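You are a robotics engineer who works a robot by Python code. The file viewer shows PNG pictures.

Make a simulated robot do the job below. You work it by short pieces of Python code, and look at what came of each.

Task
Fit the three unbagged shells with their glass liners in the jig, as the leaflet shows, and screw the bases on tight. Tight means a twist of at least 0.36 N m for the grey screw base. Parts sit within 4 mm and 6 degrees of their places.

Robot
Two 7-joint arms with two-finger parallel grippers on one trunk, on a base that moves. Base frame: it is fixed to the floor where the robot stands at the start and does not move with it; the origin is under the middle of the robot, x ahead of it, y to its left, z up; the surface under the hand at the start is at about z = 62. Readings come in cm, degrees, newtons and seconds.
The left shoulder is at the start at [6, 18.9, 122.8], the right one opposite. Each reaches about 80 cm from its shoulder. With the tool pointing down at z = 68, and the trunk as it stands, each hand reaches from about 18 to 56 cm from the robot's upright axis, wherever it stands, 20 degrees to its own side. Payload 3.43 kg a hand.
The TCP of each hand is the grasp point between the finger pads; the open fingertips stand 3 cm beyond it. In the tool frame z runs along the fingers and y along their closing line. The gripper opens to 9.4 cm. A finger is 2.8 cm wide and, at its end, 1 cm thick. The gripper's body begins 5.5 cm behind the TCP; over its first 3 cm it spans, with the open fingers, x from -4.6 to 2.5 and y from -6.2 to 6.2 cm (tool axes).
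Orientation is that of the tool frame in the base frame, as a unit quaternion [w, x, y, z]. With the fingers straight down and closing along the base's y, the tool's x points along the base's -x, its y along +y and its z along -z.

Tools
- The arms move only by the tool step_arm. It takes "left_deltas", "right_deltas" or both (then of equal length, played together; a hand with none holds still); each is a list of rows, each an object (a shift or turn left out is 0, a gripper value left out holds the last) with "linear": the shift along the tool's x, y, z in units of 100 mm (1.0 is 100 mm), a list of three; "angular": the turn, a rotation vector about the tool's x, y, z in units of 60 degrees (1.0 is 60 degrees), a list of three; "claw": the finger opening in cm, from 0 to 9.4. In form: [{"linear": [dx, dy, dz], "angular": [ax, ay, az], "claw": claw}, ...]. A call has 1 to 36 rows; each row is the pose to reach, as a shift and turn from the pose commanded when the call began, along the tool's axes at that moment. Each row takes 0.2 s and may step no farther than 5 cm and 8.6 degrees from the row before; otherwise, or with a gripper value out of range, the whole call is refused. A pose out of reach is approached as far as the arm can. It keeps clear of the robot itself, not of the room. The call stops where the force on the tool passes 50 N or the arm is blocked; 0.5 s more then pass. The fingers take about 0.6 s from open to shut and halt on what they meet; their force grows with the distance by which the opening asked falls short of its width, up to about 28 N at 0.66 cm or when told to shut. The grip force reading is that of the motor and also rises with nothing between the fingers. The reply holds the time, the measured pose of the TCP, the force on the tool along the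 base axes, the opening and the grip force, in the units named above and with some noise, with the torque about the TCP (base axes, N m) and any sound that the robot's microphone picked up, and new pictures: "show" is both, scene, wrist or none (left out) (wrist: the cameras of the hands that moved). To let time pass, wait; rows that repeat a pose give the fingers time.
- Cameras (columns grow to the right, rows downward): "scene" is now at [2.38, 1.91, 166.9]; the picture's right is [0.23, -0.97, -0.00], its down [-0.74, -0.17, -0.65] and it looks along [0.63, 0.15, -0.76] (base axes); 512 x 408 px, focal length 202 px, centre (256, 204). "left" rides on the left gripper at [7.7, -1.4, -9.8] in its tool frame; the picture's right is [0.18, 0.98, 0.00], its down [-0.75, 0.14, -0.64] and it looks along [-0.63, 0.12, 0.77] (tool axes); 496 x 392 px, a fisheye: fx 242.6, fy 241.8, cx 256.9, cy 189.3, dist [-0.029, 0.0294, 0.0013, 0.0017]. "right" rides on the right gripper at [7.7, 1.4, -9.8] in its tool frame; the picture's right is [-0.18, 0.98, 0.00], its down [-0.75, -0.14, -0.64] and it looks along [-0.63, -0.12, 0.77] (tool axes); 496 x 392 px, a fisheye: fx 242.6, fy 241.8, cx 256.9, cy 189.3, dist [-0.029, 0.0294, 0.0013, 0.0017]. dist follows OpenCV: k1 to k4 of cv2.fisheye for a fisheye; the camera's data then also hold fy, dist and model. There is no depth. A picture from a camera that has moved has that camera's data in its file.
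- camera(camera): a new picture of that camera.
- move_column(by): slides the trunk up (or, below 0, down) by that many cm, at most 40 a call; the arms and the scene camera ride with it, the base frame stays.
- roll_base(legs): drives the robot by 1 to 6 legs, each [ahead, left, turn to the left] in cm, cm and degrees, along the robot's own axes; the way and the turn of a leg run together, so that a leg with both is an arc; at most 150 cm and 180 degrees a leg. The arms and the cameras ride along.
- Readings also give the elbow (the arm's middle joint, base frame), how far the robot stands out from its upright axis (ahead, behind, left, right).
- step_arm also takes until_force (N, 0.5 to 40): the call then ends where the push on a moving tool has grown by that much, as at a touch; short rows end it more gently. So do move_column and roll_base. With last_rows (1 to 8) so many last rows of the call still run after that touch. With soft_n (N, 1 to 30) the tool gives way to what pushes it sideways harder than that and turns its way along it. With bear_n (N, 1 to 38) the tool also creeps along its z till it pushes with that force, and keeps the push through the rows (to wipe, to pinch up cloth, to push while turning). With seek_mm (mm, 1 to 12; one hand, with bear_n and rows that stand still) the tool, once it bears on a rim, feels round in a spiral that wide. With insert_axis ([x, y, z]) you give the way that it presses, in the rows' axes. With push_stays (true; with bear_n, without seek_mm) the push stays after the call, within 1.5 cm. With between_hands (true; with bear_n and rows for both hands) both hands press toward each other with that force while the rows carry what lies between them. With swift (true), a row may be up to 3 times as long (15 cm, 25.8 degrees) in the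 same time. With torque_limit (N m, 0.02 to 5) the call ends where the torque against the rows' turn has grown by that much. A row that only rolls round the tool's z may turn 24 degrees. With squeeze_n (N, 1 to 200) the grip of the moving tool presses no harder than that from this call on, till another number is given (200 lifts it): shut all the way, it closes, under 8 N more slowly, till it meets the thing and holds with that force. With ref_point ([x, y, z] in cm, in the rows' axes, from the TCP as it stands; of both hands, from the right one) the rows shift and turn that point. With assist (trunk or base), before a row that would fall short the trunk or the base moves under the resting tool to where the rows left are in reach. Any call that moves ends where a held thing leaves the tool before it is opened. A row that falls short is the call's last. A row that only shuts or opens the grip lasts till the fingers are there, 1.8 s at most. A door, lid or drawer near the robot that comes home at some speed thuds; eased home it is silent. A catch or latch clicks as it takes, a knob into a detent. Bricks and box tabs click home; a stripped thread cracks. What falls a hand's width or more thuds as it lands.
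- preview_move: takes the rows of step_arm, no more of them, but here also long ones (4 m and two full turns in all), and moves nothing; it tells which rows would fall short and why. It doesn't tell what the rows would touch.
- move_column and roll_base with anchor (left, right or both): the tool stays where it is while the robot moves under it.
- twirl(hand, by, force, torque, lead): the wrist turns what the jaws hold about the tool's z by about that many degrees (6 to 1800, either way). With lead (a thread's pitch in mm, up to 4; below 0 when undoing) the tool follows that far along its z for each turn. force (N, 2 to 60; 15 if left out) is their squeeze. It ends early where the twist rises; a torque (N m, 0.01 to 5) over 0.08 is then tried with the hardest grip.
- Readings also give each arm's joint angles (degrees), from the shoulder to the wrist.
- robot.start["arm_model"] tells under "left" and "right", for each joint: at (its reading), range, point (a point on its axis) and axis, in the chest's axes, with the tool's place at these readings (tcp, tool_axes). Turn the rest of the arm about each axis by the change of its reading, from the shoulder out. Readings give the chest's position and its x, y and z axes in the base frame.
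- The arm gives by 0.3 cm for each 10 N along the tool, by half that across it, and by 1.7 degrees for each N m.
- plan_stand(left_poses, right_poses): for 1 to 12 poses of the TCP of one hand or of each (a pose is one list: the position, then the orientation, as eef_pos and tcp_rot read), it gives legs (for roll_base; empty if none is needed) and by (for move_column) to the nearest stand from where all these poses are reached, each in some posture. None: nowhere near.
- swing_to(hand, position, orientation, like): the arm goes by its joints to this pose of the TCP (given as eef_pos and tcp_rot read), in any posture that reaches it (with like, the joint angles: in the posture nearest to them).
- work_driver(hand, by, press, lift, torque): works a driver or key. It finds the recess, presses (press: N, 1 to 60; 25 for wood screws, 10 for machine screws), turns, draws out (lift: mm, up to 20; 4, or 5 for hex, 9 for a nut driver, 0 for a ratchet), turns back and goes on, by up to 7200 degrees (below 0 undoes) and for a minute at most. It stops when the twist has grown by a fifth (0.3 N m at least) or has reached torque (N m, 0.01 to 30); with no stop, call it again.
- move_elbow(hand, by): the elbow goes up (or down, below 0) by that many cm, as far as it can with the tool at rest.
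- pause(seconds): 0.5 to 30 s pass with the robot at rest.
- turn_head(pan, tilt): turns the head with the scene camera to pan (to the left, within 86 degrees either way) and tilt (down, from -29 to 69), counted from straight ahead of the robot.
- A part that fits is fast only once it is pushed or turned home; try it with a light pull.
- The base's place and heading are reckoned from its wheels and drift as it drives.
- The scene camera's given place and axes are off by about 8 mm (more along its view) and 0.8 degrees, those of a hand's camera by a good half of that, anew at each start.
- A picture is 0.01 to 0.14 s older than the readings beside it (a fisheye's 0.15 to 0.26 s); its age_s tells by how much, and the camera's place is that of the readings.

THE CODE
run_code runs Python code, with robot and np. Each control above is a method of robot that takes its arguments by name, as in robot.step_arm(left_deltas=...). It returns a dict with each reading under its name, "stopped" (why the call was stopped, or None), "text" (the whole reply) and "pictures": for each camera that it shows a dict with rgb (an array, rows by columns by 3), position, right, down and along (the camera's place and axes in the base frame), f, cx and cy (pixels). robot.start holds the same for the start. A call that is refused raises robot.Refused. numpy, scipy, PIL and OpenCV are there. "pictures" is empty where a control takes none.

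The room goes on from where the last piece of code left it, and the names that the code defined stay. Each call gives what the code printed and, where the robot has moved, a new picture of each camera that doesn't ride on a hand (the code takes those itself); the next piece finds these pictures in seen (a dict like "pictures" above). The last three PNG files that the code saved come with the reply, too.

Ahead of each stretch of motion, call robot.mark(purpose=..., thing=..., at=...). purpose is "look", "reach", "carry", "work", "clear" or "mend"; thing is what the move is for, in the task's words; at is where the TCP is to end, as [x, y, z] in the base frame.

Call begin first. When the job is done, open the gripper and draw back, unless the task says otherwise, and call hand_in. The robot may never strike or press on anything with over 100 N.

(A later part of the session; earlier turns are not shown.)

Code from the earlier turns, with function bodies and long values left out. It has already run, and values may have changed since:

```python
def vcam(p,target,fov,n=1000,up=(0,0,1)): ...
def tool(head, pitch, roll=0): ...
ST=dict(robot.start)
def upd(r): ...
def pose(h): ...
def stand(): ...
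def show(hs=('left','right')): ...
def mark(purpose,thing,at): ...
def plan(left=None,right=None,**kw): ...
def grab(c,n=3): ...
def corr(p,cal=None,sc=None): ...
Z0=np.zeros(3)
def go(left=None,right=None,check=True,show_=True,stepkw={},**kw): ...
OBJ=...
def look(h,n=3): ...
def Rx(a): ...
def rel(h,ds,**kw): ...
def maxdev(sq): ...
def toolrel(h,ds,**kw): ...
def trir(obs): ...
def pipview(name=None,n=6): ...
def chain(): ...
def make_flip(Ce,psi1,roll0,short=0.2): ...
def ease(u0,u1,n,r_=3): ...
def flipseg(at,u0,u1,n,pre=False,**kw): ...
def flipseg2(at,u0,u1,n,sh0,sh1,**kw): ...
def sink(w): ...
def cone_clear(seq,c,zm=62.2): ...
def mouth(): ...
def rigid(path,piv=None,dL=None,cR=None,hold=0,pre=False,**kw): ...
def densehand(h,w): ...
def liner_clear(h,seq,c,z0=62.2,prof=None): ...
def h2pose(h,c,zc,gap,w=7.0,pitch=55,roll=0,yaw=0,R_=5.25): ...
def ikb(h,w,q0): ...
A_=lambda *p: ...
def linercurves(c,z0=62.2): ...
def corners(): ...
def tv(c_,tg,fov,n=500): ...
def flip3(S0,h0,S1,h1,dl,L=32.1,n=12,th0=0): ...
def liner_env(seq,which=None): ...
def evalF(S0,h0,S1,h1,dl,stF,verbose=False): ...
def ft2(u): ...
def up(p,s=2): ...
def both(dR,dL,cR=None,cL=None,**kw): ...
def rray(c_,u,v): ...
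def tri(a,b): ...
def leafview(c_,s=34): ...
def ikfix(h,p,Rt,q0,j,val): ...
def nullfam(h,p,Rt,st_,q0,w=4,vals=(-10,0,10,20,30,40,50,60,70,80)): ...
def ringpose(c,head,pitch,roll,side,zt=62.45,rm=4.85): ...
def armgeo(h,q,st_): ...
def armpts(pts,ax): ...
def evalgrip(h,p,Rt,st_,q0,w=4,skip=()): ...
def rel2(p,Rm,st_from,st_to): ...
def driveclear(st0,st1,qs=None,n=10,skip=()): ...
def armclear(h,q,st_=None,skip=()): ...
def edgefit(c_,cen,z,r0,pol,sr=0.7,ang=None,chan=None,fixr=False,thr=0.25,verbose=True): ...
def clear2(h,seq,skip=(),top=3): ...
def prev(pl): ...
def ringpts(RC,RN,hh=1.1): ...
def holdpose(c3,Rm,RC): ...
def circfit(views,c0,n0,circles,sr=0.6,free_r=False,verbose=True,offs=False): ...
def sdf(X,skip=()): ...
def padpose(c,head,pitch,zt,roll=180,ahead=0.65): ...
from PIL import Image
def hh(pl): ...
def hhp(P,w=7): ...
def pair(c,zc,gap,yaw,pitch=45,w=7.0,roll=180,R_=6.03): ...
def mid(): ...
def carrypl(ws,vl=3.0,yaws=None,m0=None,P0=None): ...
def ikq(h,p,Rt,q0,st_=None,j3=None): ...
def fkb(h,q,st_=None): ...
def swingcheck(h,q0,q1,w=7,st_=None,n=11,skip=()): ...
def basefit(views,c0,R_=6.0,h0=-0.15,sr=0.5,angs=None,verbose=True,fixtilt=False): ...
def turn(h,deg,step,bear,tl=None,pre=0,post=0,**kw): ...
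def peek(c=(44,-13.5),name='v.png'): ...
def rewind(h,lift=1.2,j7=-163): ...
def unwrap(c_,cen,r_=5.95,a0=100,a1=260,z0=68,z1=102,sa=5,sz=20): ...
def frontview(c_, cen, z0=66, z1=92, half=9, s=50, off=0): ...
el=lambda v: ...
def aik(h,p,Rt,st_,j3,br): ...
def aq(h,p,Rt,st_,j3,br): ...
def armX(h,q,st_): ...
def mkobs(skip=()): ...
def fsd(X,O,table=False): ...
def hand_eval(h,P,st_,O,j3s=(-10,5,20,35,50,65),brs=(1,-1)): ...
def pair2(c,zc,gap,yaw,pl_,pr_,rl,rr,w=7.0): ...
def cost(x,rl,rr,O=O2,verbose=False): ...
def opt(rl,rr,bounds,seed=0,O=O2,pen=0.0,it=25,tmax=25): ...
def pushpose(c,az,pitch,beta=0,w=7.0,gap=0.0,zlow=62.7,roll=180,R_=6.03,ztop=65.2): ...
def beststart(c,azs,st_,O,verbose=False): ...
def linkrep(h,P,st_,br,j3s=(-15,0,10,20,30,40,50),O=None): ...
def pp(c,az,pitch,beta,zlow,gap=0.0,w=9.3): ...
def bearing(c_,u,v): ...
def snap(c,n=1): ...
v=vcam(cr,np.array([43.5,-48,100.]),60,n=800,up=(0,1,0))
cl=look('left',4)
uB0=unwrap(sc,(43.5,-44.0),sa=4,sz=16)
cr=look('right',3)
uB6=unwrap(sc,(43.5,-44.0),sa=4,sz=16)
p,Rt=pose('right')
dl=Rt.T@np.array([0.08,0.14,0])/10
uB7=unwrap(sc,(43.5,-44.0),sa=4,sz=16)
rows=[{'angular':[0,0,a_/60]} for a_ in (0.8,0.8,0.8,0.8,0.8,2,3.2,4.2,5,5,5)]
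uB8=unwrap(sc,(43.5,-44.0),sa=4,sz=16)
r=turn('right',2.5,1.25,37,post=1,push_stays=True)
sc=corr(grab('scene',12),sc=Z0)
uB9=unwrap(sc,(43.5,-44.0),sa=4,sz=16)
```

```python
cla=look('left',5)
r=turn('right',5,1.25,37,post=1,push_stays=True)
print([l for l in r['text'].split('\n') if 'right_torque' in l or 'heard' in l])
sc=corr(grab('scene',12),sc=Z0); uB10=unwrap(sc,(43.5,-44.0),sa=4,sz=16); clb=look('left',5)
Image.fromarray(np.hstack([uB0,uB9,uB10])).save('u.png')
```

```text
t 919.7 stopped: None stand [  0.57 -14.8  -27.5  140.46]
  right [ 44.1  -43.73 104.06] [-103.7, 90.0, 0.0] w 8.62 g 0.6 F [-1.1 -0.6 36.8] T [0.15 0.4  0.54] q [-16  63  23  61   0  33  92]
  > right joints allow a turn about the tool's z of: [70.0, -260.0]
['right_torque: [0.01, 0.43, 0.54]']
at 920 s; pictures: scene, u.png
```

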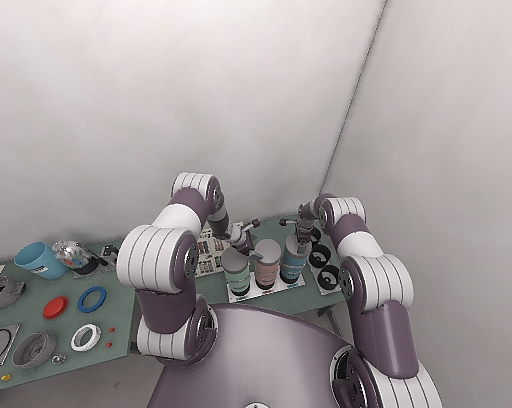

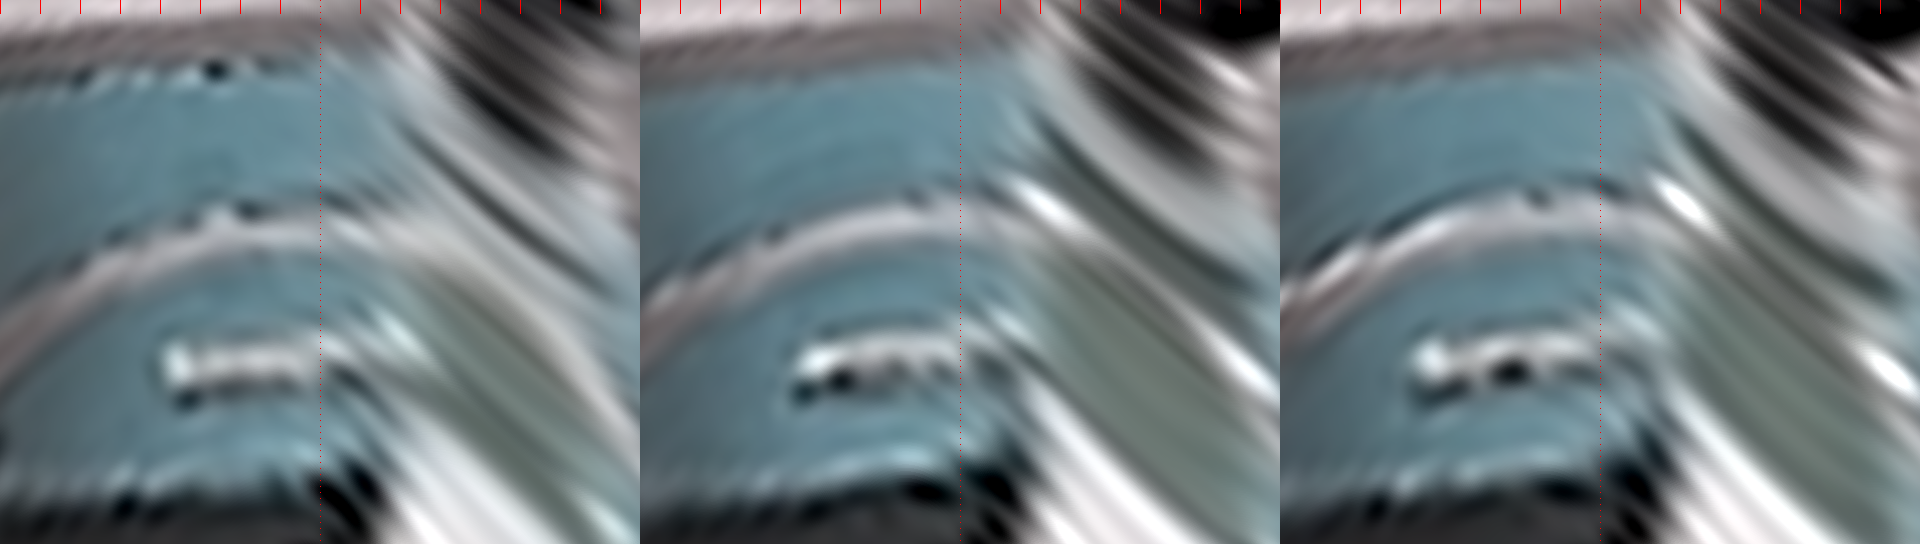

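```python
rows=[{'angular':[0,0,-a_/60],'linear':[0,0,-z_/10]} for a_,z_ in((1.2,0.15),(2.0,0.5),(2.0,0.95),(2.0,1.25))]
r=upd(robot.step_arm(right_deltas=rows)); show(['right'])
mark('work','blue shell',pose('right')[0])
r=turn('right',-8.5,2.2,10,tl=0.38,pre=2,post=1,push_stays=True)
print([l for l in r['text'].split('\n') if 'right_torque' in l or 'heard' in l])
sc=corr(grab('scene',12),sc=Z0); uB11=unwrap(sc,(43.5,-44.0),sa=4,sz=16)
Image.fromarray(np.hstack([uB0,uB10,uB11])).save('u.png')
Image.fromarray(np.hstack([frontview(sc,np.array(c),z0=52,z1=82,s=30) for c in((43.5,-14.3),(43.5,-29.1),(43.5,-44.0))])).save('u2.png')
```

```text
t 920.9 stopped: None stand [  0.82 -14.96 -27.5  140.34]
  right [ 43.96 -43.9  104.09] [-103.1, 89.9, -0.0] w 8.62 g 0.3 F [ 1.   0.7 11.1] T [ 0.07  0.1  -0.09] q [-16  62  23  62   0  32  92]
  > right joints allow a turn about the tool's z of: [80.0, -260.0]
t 922.5 stopped: None stand [  0.8  -15.04 -27.5  140.5 ]
  right [ 44.03 -44.   104.09] [-94.8, 90.0, -0.0] w 8.62 g 0.1 F [ 0.6 -1.1 10.1] T [ 0.    0.03 -0.11] q [-16  62  23  62   0  32  83]
  > right joints allow a turn about the tool's z of: [90.0, -250.0]
['right_torque: [-0.01, 0.03, -0.11]']
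view azimuth 180.0791235552104
view azimuth 159.39877072157756
view azimuth 142.92057501971763
at 923 s; pictures: scene, u.png, u2.png
```

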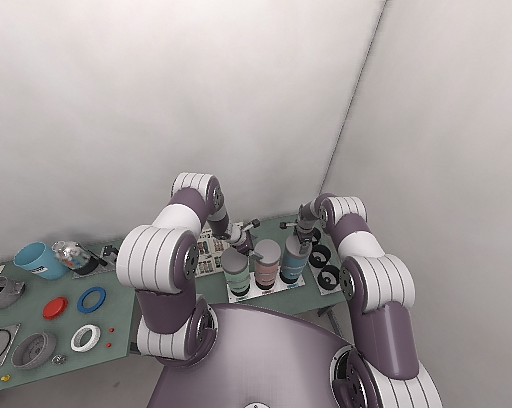

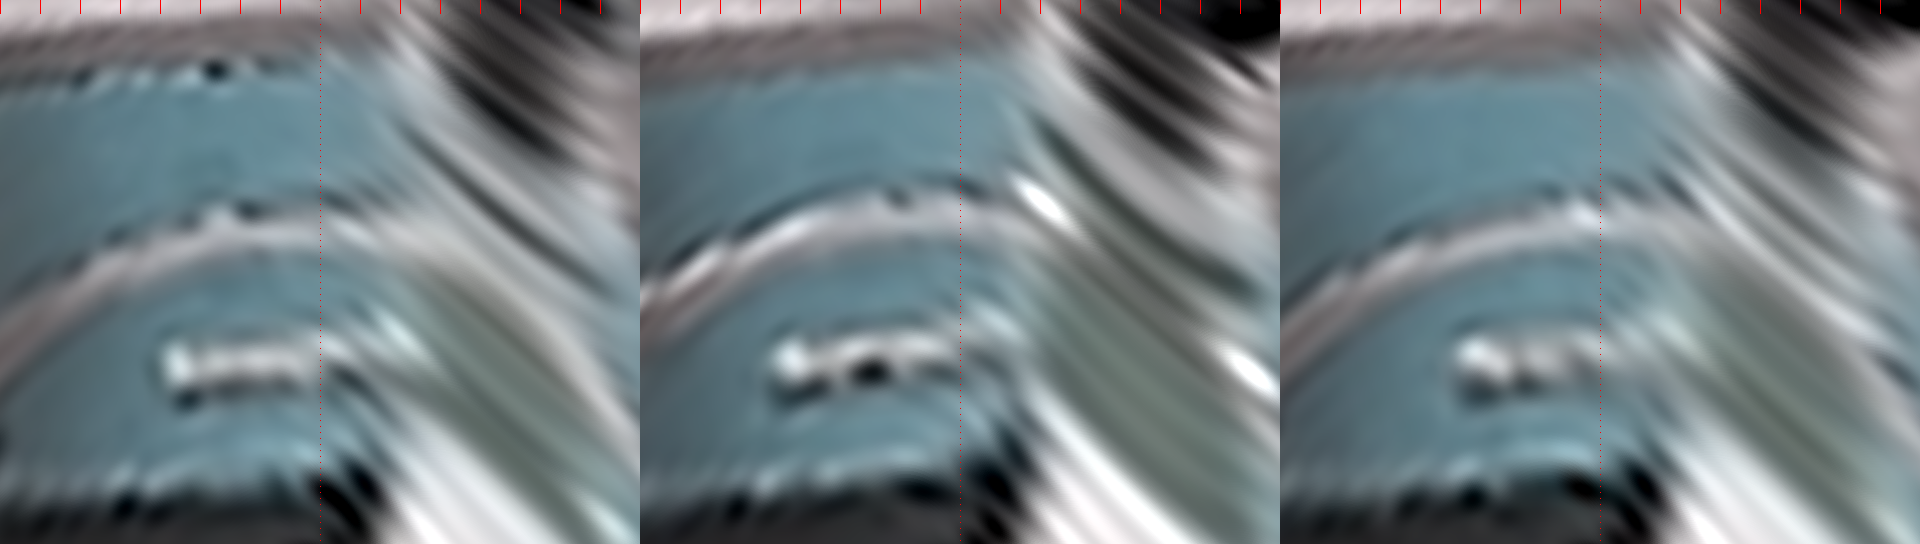

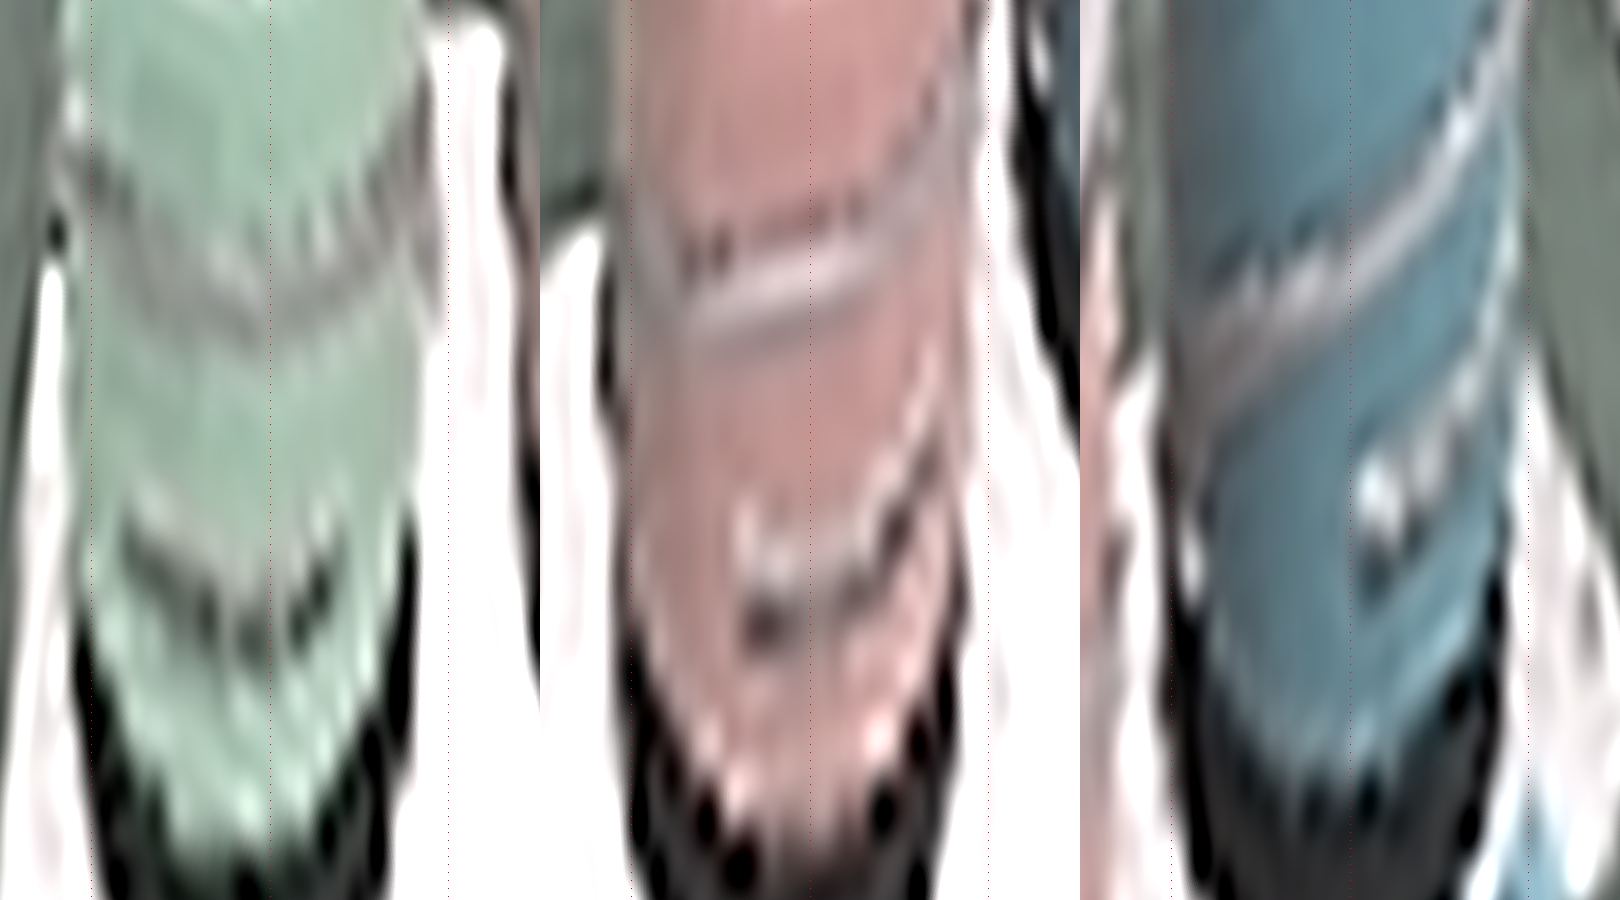

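```python
OBJ['base1']=(43.5,-14.3,6.05,97,101.3); OBJ['base2']=(43.5,-29.1,6.05,97,101.3); OBJ['base3']=(43.8,-44,6.05,97,101.3)
mark('clear','blue shell',[27,-44,112])
r=rel('right',[(0,0,0.3),(0,0,0.9),(0,0,2.0),(0,0,3.2)])
pL,RL=pose('left'); pR,RR=pose('right')
Lw=[(pL+[-3,3,3],tool(-85,56,180)),((31,-8,112),tool(-68,54,180))]
Rw=[(pR+[-2,0,4],RR),((27,-46,112),tool(-125,90,0))]
pl=plan(left=Lw,right=Rw,vl=3.5); prev(pl); hh(pl)
for h in pl: clear2(h,pl[h])
r=go(left=Lw,right=Rw,vl=3.5)
cl=look('left',5); cr=look('right',5); sc=corr(grab('scene',12),sc=Z0)
Image.fromarray(np.hstack([np.array(up(cl,2)),np.array(up(cr,2))]).astype(np.uint8)).save('w.png')
v=vcam(sc,np.array([43,-29,85.]),40,n=1100); Image.fromarray(v['rgb'].astype(np.uint8)).save('v.png')
```

```text
t 923.8 stopped: None stand [  0.83 -14.97 -27.5  140.43]
  right [ 43.81 -43.9  106.77] [-94.4, 89.9, -0.0] w 8.62 g 0.1 F [-0.7  0.1  0.2] T [0.01 0.02 0.  ] q [-16  57  24  66   0  33  83]
  > right joints allow a turn about the tool's z of: [90.0, -250.0]
9 left hand would fall short: row 6, 7, 8, 9 (row 6: joint 2, 3, 7 at its end (1 is at the shoulder); short by 0.9 cm and 1.0 degrees; another posture of the arm reaches the last pose; with assist the robot looks for a place from which the rows are in reach)
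hand-hand 8.0 at 0 end 26.7
left clear [(4.8, 'hand', 'base2', 0), (5.6, 'hand', 'base1', 0), (6.5, 'hand', 'pipP', 0)] arm [(21.0, 'arm', 'base1', 0)] ikerr 11.9 margin 0 q [  47  -18   95  106  -85  -36 -172]
right clear [(3.0, 'hand', 'base3', 0), (3.6, 'hand', 'pipB', 0), (5.0, 'hand', 'domeB', 0)] arm [(22.4, 'arm', 'base3', 0)] ikerr 0.0 margin 22 q [ -6  30  32 107   0  10 104]
NOT RUN: left hand would fall short: row 6, 7, 8, 9 (row 6: joint 2, 3, 7 at its end (1 is at the shoulder); short by 0.9 cm and 1.0 degrees; another posture of the arm reaches the last pose; with assist the robot looks for a place from which the rows are in reach)
Traceback (most recent call last):
  File "code394", line 10, in <module>
    r=go(left=Lw,right=Rw,vl=3.5)
  File "code26", line 7, in go
    print('NOT RUN:',r['text']); raise RuntimeError('preview')
                                 ^^^^^^^^^^^^^^^^^^^^^^^^^^^^^
RuntimeError: preview
at 924 s; pictures: scene
```

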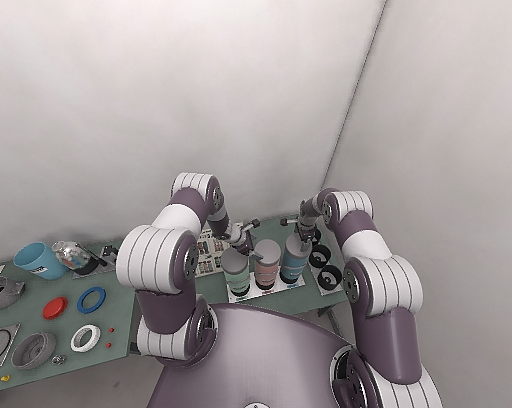

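```python
print(stand())
print(pose('left')); print(pose('right'))
```

```text
(np.float64(0.8252846818133575), np.float64(-14.970676142400194), np.float64(-27.495178667009945), np.float64(140.43))
(array([ 43.56511854, -22.69771318, 108.7       ]), array([[-0.00491123, -0.99998615,  0.00188985],
       [-0.84562943,  0.0031444 , -0.53376116],
       [ 0.53374783, -0.00421954, -0.84563317]]))
(array([ 43.8086843, -43.9033628, 106.77     ]), array([[ 0.07756136,  0.99698617, -0.00167736],
       [ 0.99698684, -0.07756325, -0.00108906],
       [-0.00121588, -0.00158784, -0.999998  ]]))
at 924 s; pictures: none, as the robot has not moved
```

```python
s0=np.array(stand())
a=np.radians(s0[2])
for d in (18,):
    st1=(s0[0]-d*np.cos(a), s0[1]-d*np.sin(a), s0[2], s0[3])
    print(np.round(st1,1)); driveclear(tuple(s0),st1)
st1=(-18,-12,-27.5,s0[3]); driveclear(tuple(s0),st1)
print(ST['text'])
```

```text
[-15.1  -6.7 -27.5 140.4]
left drive [(4.3, 'hand', 'base1')] [(20.8, 'arm', 'base1')]
right drive [(2.7, 'hand', 'base3')] [(22.1, 'arm', 'base3')]
left drive [(4.4, 'hand', 'base2')] [(20.8, 'arm', 'base1')]
right drive [(2.7, 'hand', 'base3')] [(22.1, 'arm', 'base3')]
clock: 923.8
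left_eef_pos: [50.43, -6.97, 108.7]
left_tcp_rot: [0.159, 0.784, -0.556, 0.228]
left_wrist_force: [0.0, 0.0, 0.1]
left_torque: [-0.02, 0.01, 0.0]
left_width: 8.64
left_grasp_force: 0.1
left_joint angles: [7.0, 23.4, 64.5, 81.8, -85.8, -30.1, -161.2]
left_elbow: [38.23, 3.59, 152.1]
right_eef_pos: [57.76, -26.87, 106.77]
right_tcp_rot: [0.0, 0.608, 0.794, -0.001]
right_wrist_force: [-0.7, -0.1, 0.2]
right_torque: [0.0, 0.02, 0.0]
right_width: 8.62
right_grasp_force: 0.1
right_joint angles: [-16.1, 57.0, 23.9, 66.0, 0.0, 33.1, 83.1]
right_elbow: [39.87, -28.98, 148.26]
right joints allow a turn about the tool's z of: [90.0, -250.0]
trunk travel left (down, up): [-97.7, 1.3]
robot x, y, heading: [7.33, -13.87, -7.7]
stands out: [57.6, 26.2, 28.1, 26.9]
chest position: [7.57, -14.0, 140.43]
chest axes: [[0.9904, -0.138, -0.0021], [0.138, 0.9904, -0.0005], [0.0022, 0.0002, 1.0]]
head pan, tilt: [13.1, 49.7]
at 924 s; pictures: none, as the robot has not moved
```

```python
s0=np.array(stand()); a=np.radians(s0[2]); d=18
sh=np.array([-d*np.cos(a),-d*np.sin(a),0])
mark('clear','the three shells with their screwed-on bases in the jig',pose('right')[0]+sh)
r=upd(robot.roll_base(legs=[[-18,0,0]])); show()
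sc_=corr(grab('scene',12),sc=Z0)
Image.fromarray(np.clip(np.asarray(sc_['rgb']),0,255).astype(np.uint8)).resize((1280,1020),Image.LANCZOS).save('fin_scene.png')
for h in ('left','right'):
    c_=grab(h,8)
    Image.fromarray(np.clip(np.asarray(c_['rgb']),0,255).astype(np.uint8)).resize((1240,980),Image.LANCZOS).save('fin_%s.png'%h)
    globals()['fin_'+h]=c_
```

```text
t 925.8 stopped: None stand [-15.42  -6.9  -27.58 140.42]
  left [ 27.24 -14.46 108.71] [-89.7, 57.6, -179.4] w 8.64 g 0.0 F [ 0.6  0.5 -0.3] T [-0.01  0.04  0.03] q [   7   23   65   82  -86  -30 -161]
  right [ 27.37 -35.61 106.94] [-94.4, 90.0, 0.0] w 8.62 g 0.0 F [-0.1 -0.7  0.7] T [-0.   -0.01  0.  ] q [-16  57  24  66   0  33  83]
at 926 s; pictures: scene, fin_scene.png, fin_left.png, fin_right.png
```

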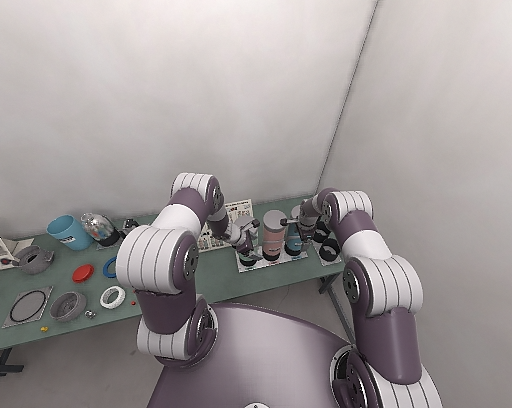

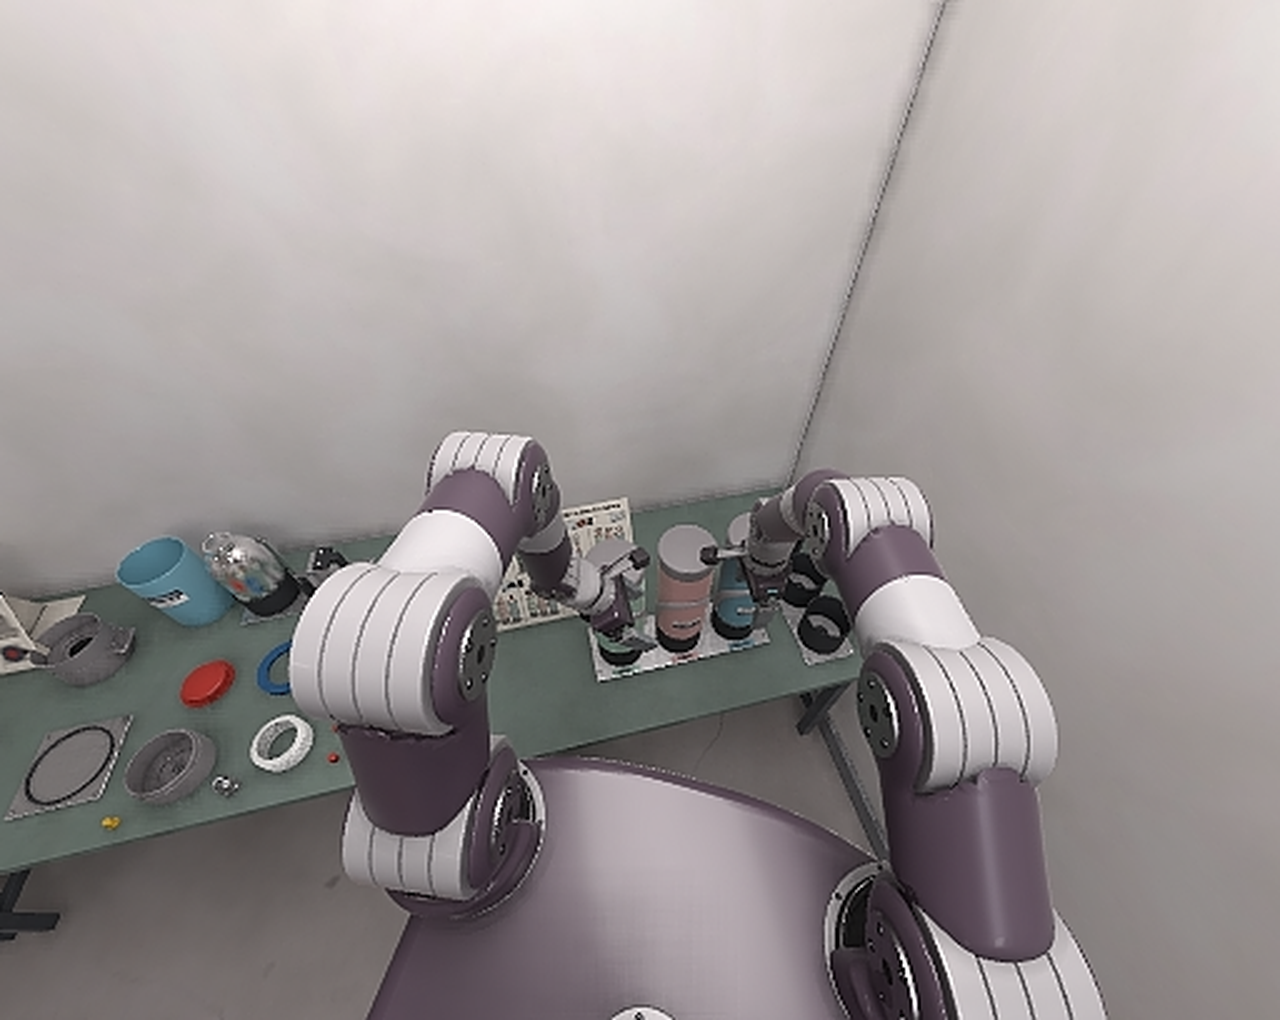

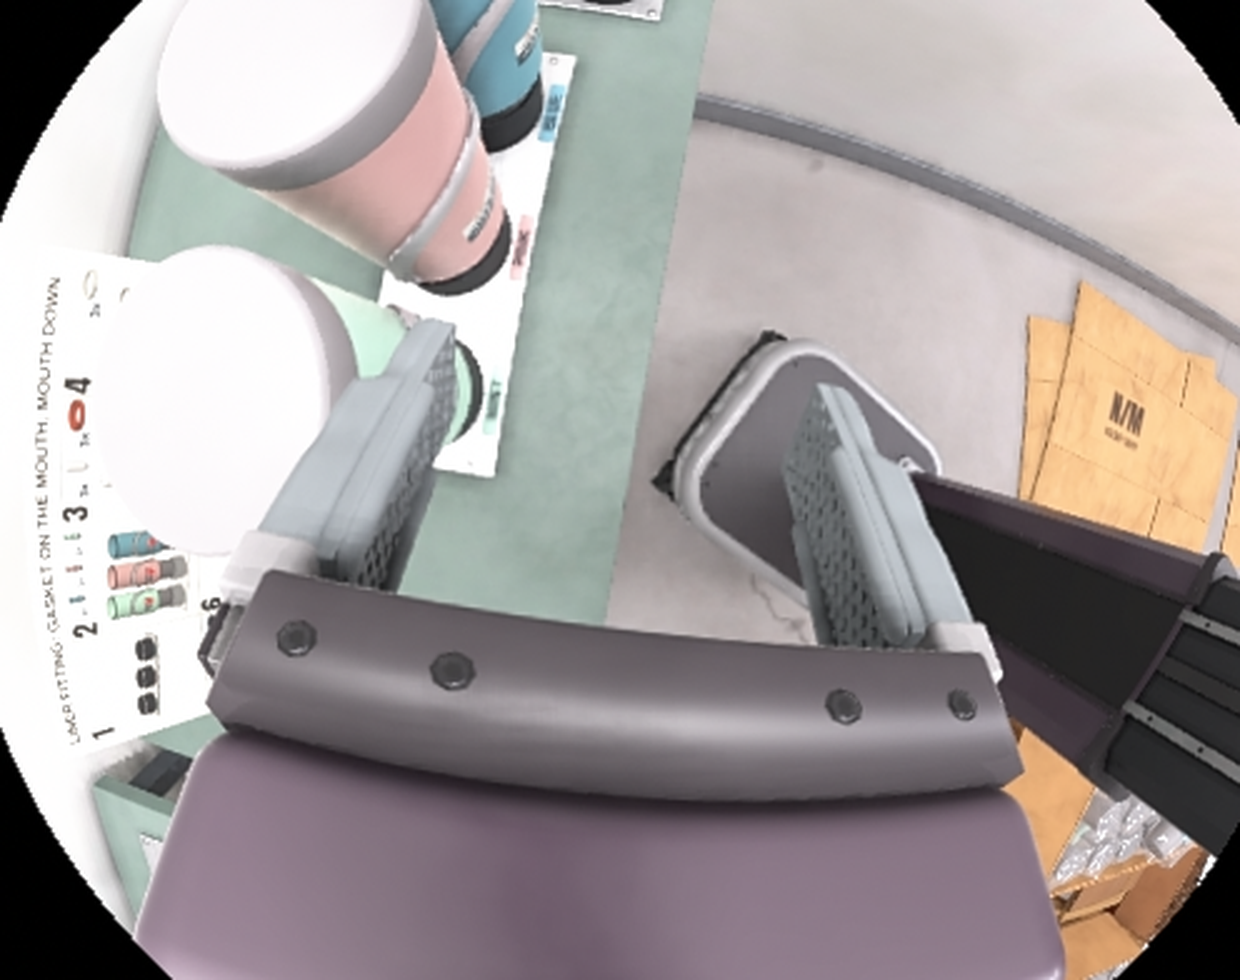

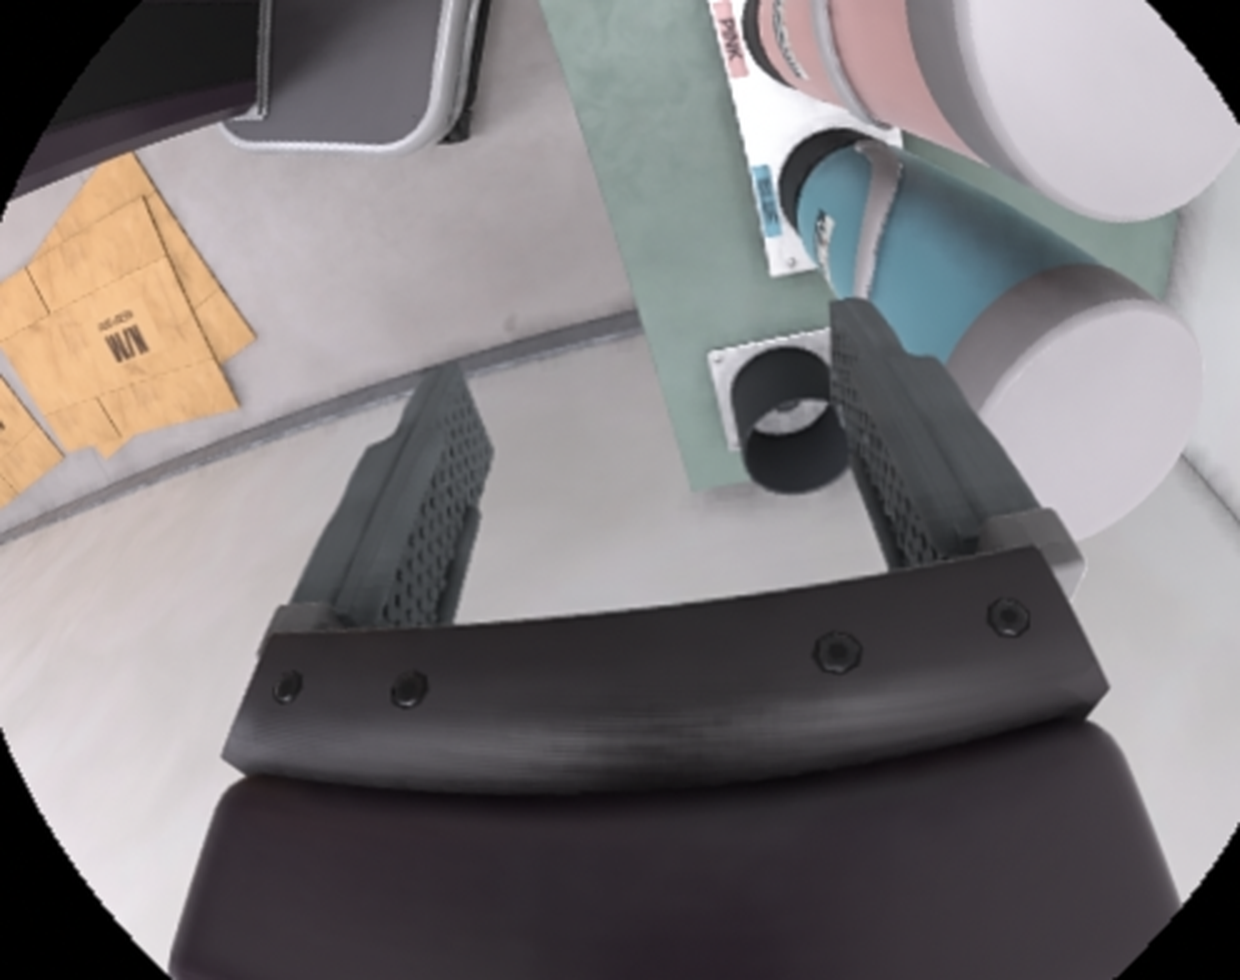

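```python
import os,glob
fs=sorted(glob.glob('*.png'),key=os.path.getmtime)
print([f for f in fs if 'leaf' in f.lower() or 'lf' in f.lower()][:40], len(fs), os.getcwd())
ims=[]
for c_,tg,fov in ((sc_,(43.7,-28,84),26),):
    v=vcam(c_,tg,fov,900); ims.append(np.clip(np.asarray(v['rgb']),0,255).astype(np.uint8))
Image.fromarray(np.hstack(ims)).save('fin_zoom.png')
ims=[]
for h,tg in (('left',(43.7,-24,90)),('right',(43.7,-38,90))):
    c_=corr(globals()['fin_'+h],sc=Z0)
    v=vcam(c_,tg,70,800); ims.append(np.clip(np.asarray(v['rgb']),0,255).astype(np.uint8))
Image.fromarray(np.hstack(ims)).save('fin_hands.png')
```

```text
['leaf.png'] 22 /workdir/runs/start0
at 926 s; pictures: fin_zoom.png, fin_hands.png
```

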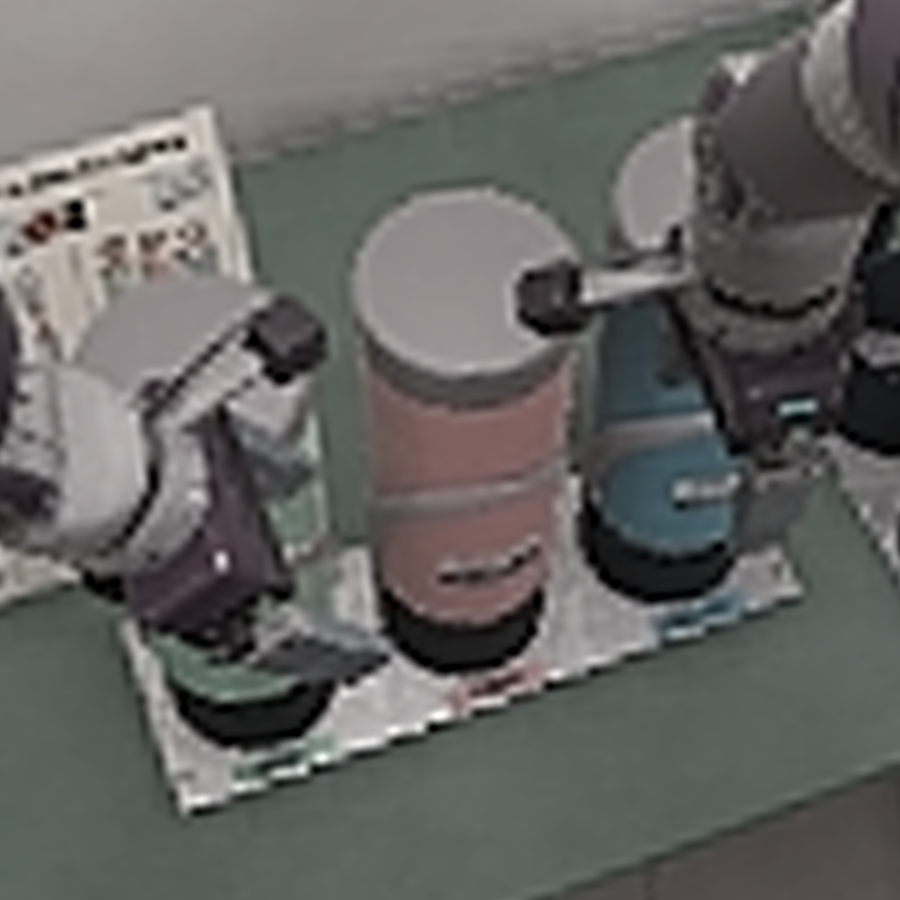

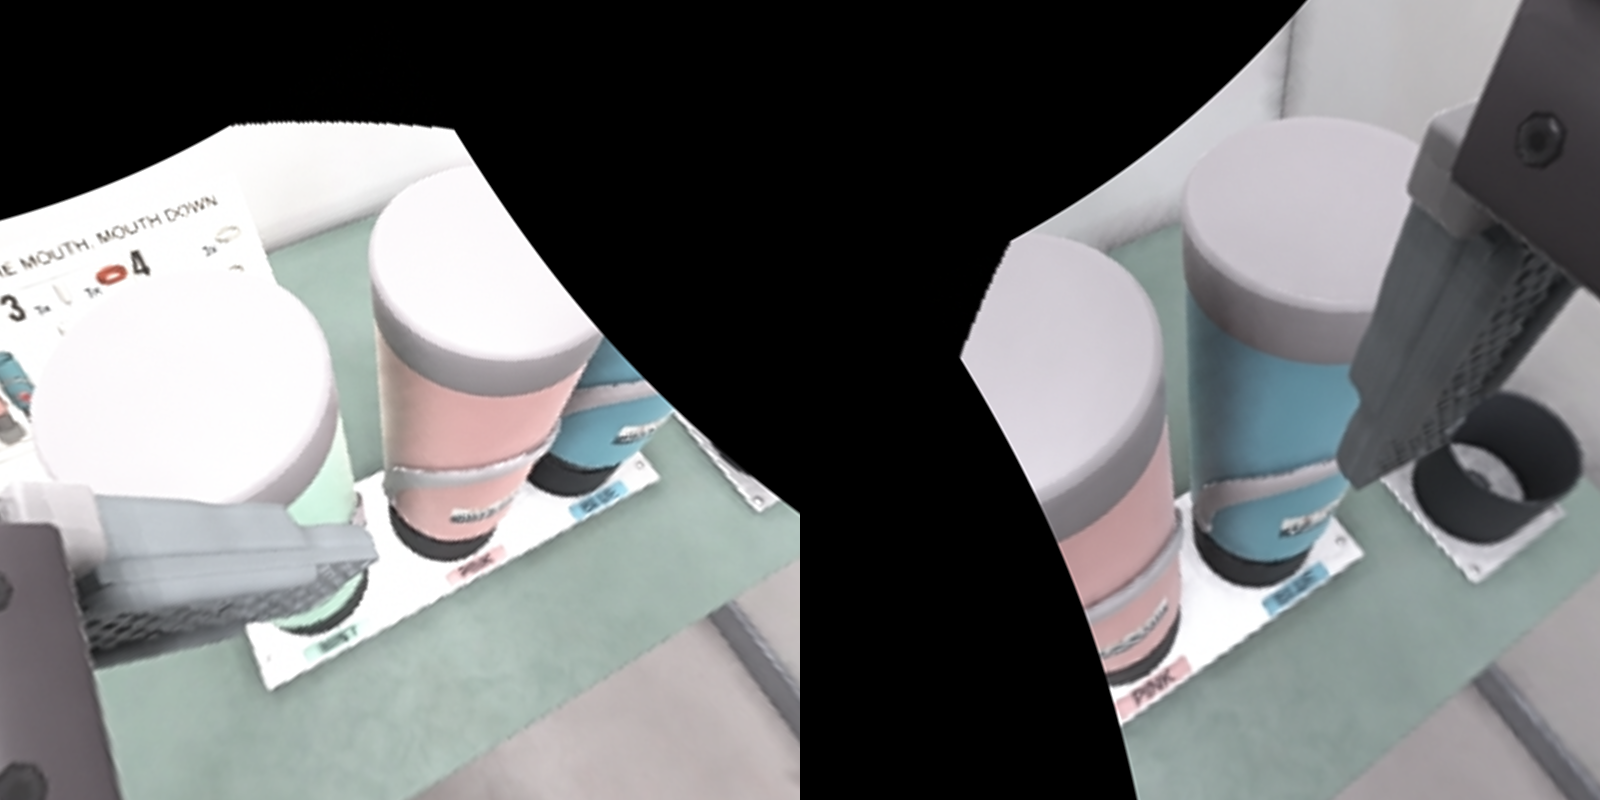

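View /workdir/runs/start0/leaf.png

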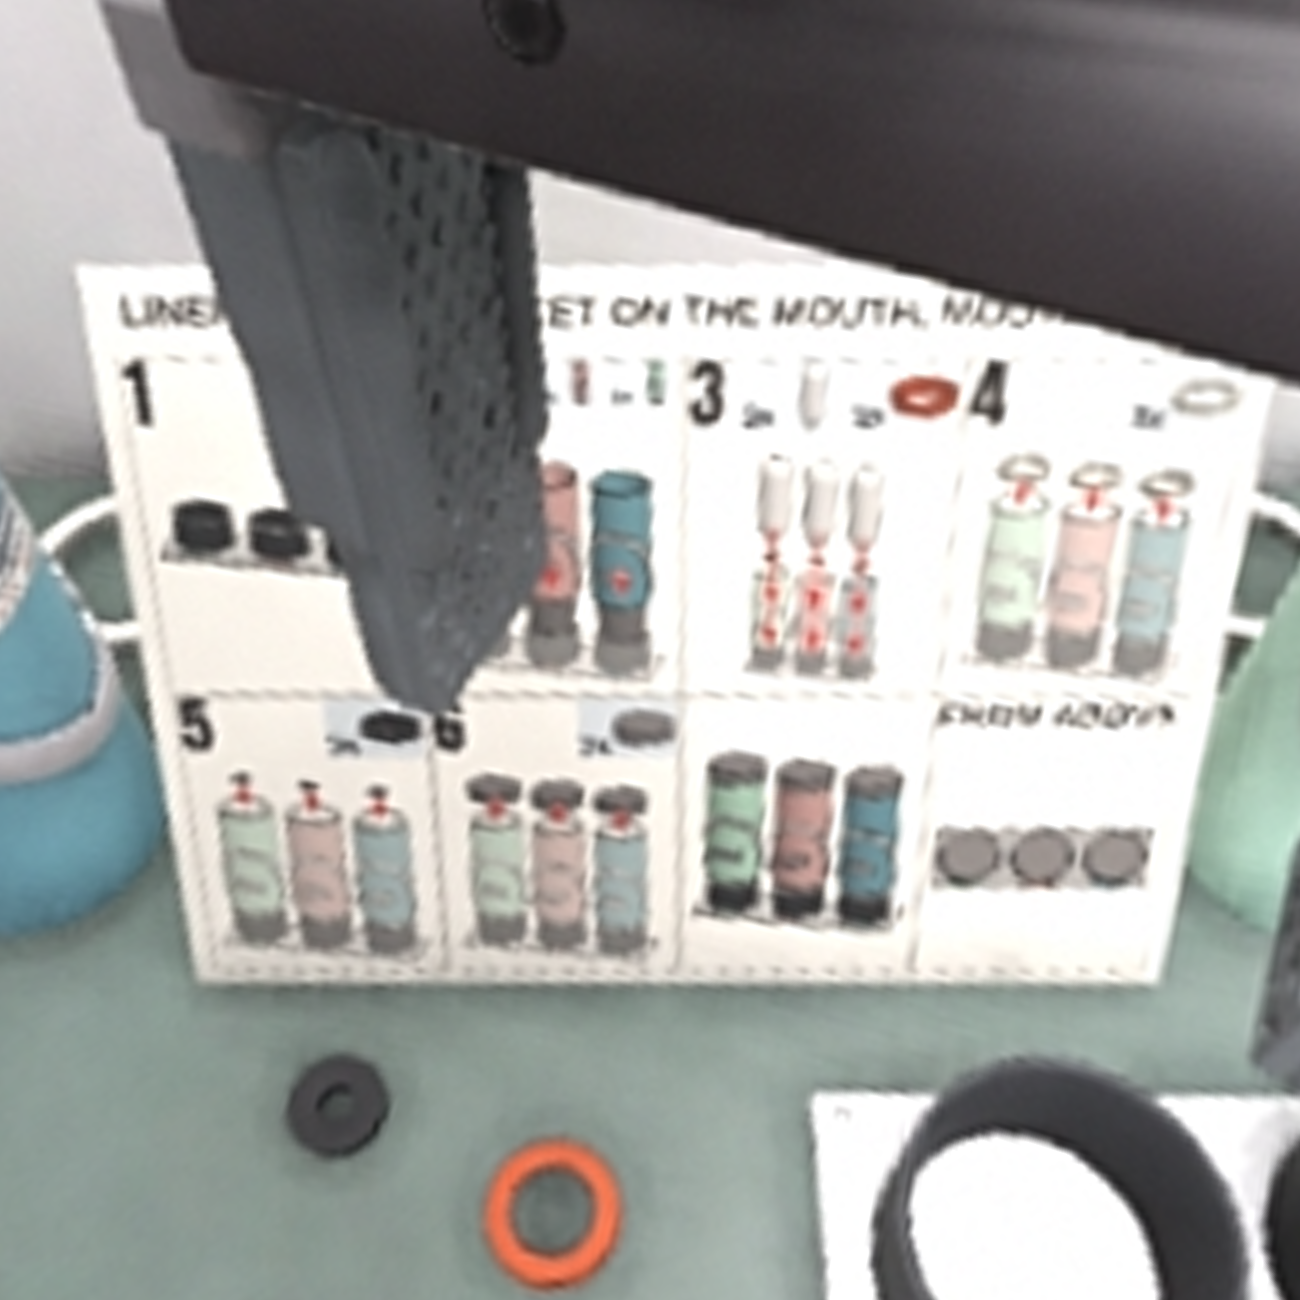

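Request:
hand_in()

```text
Handed in.
```

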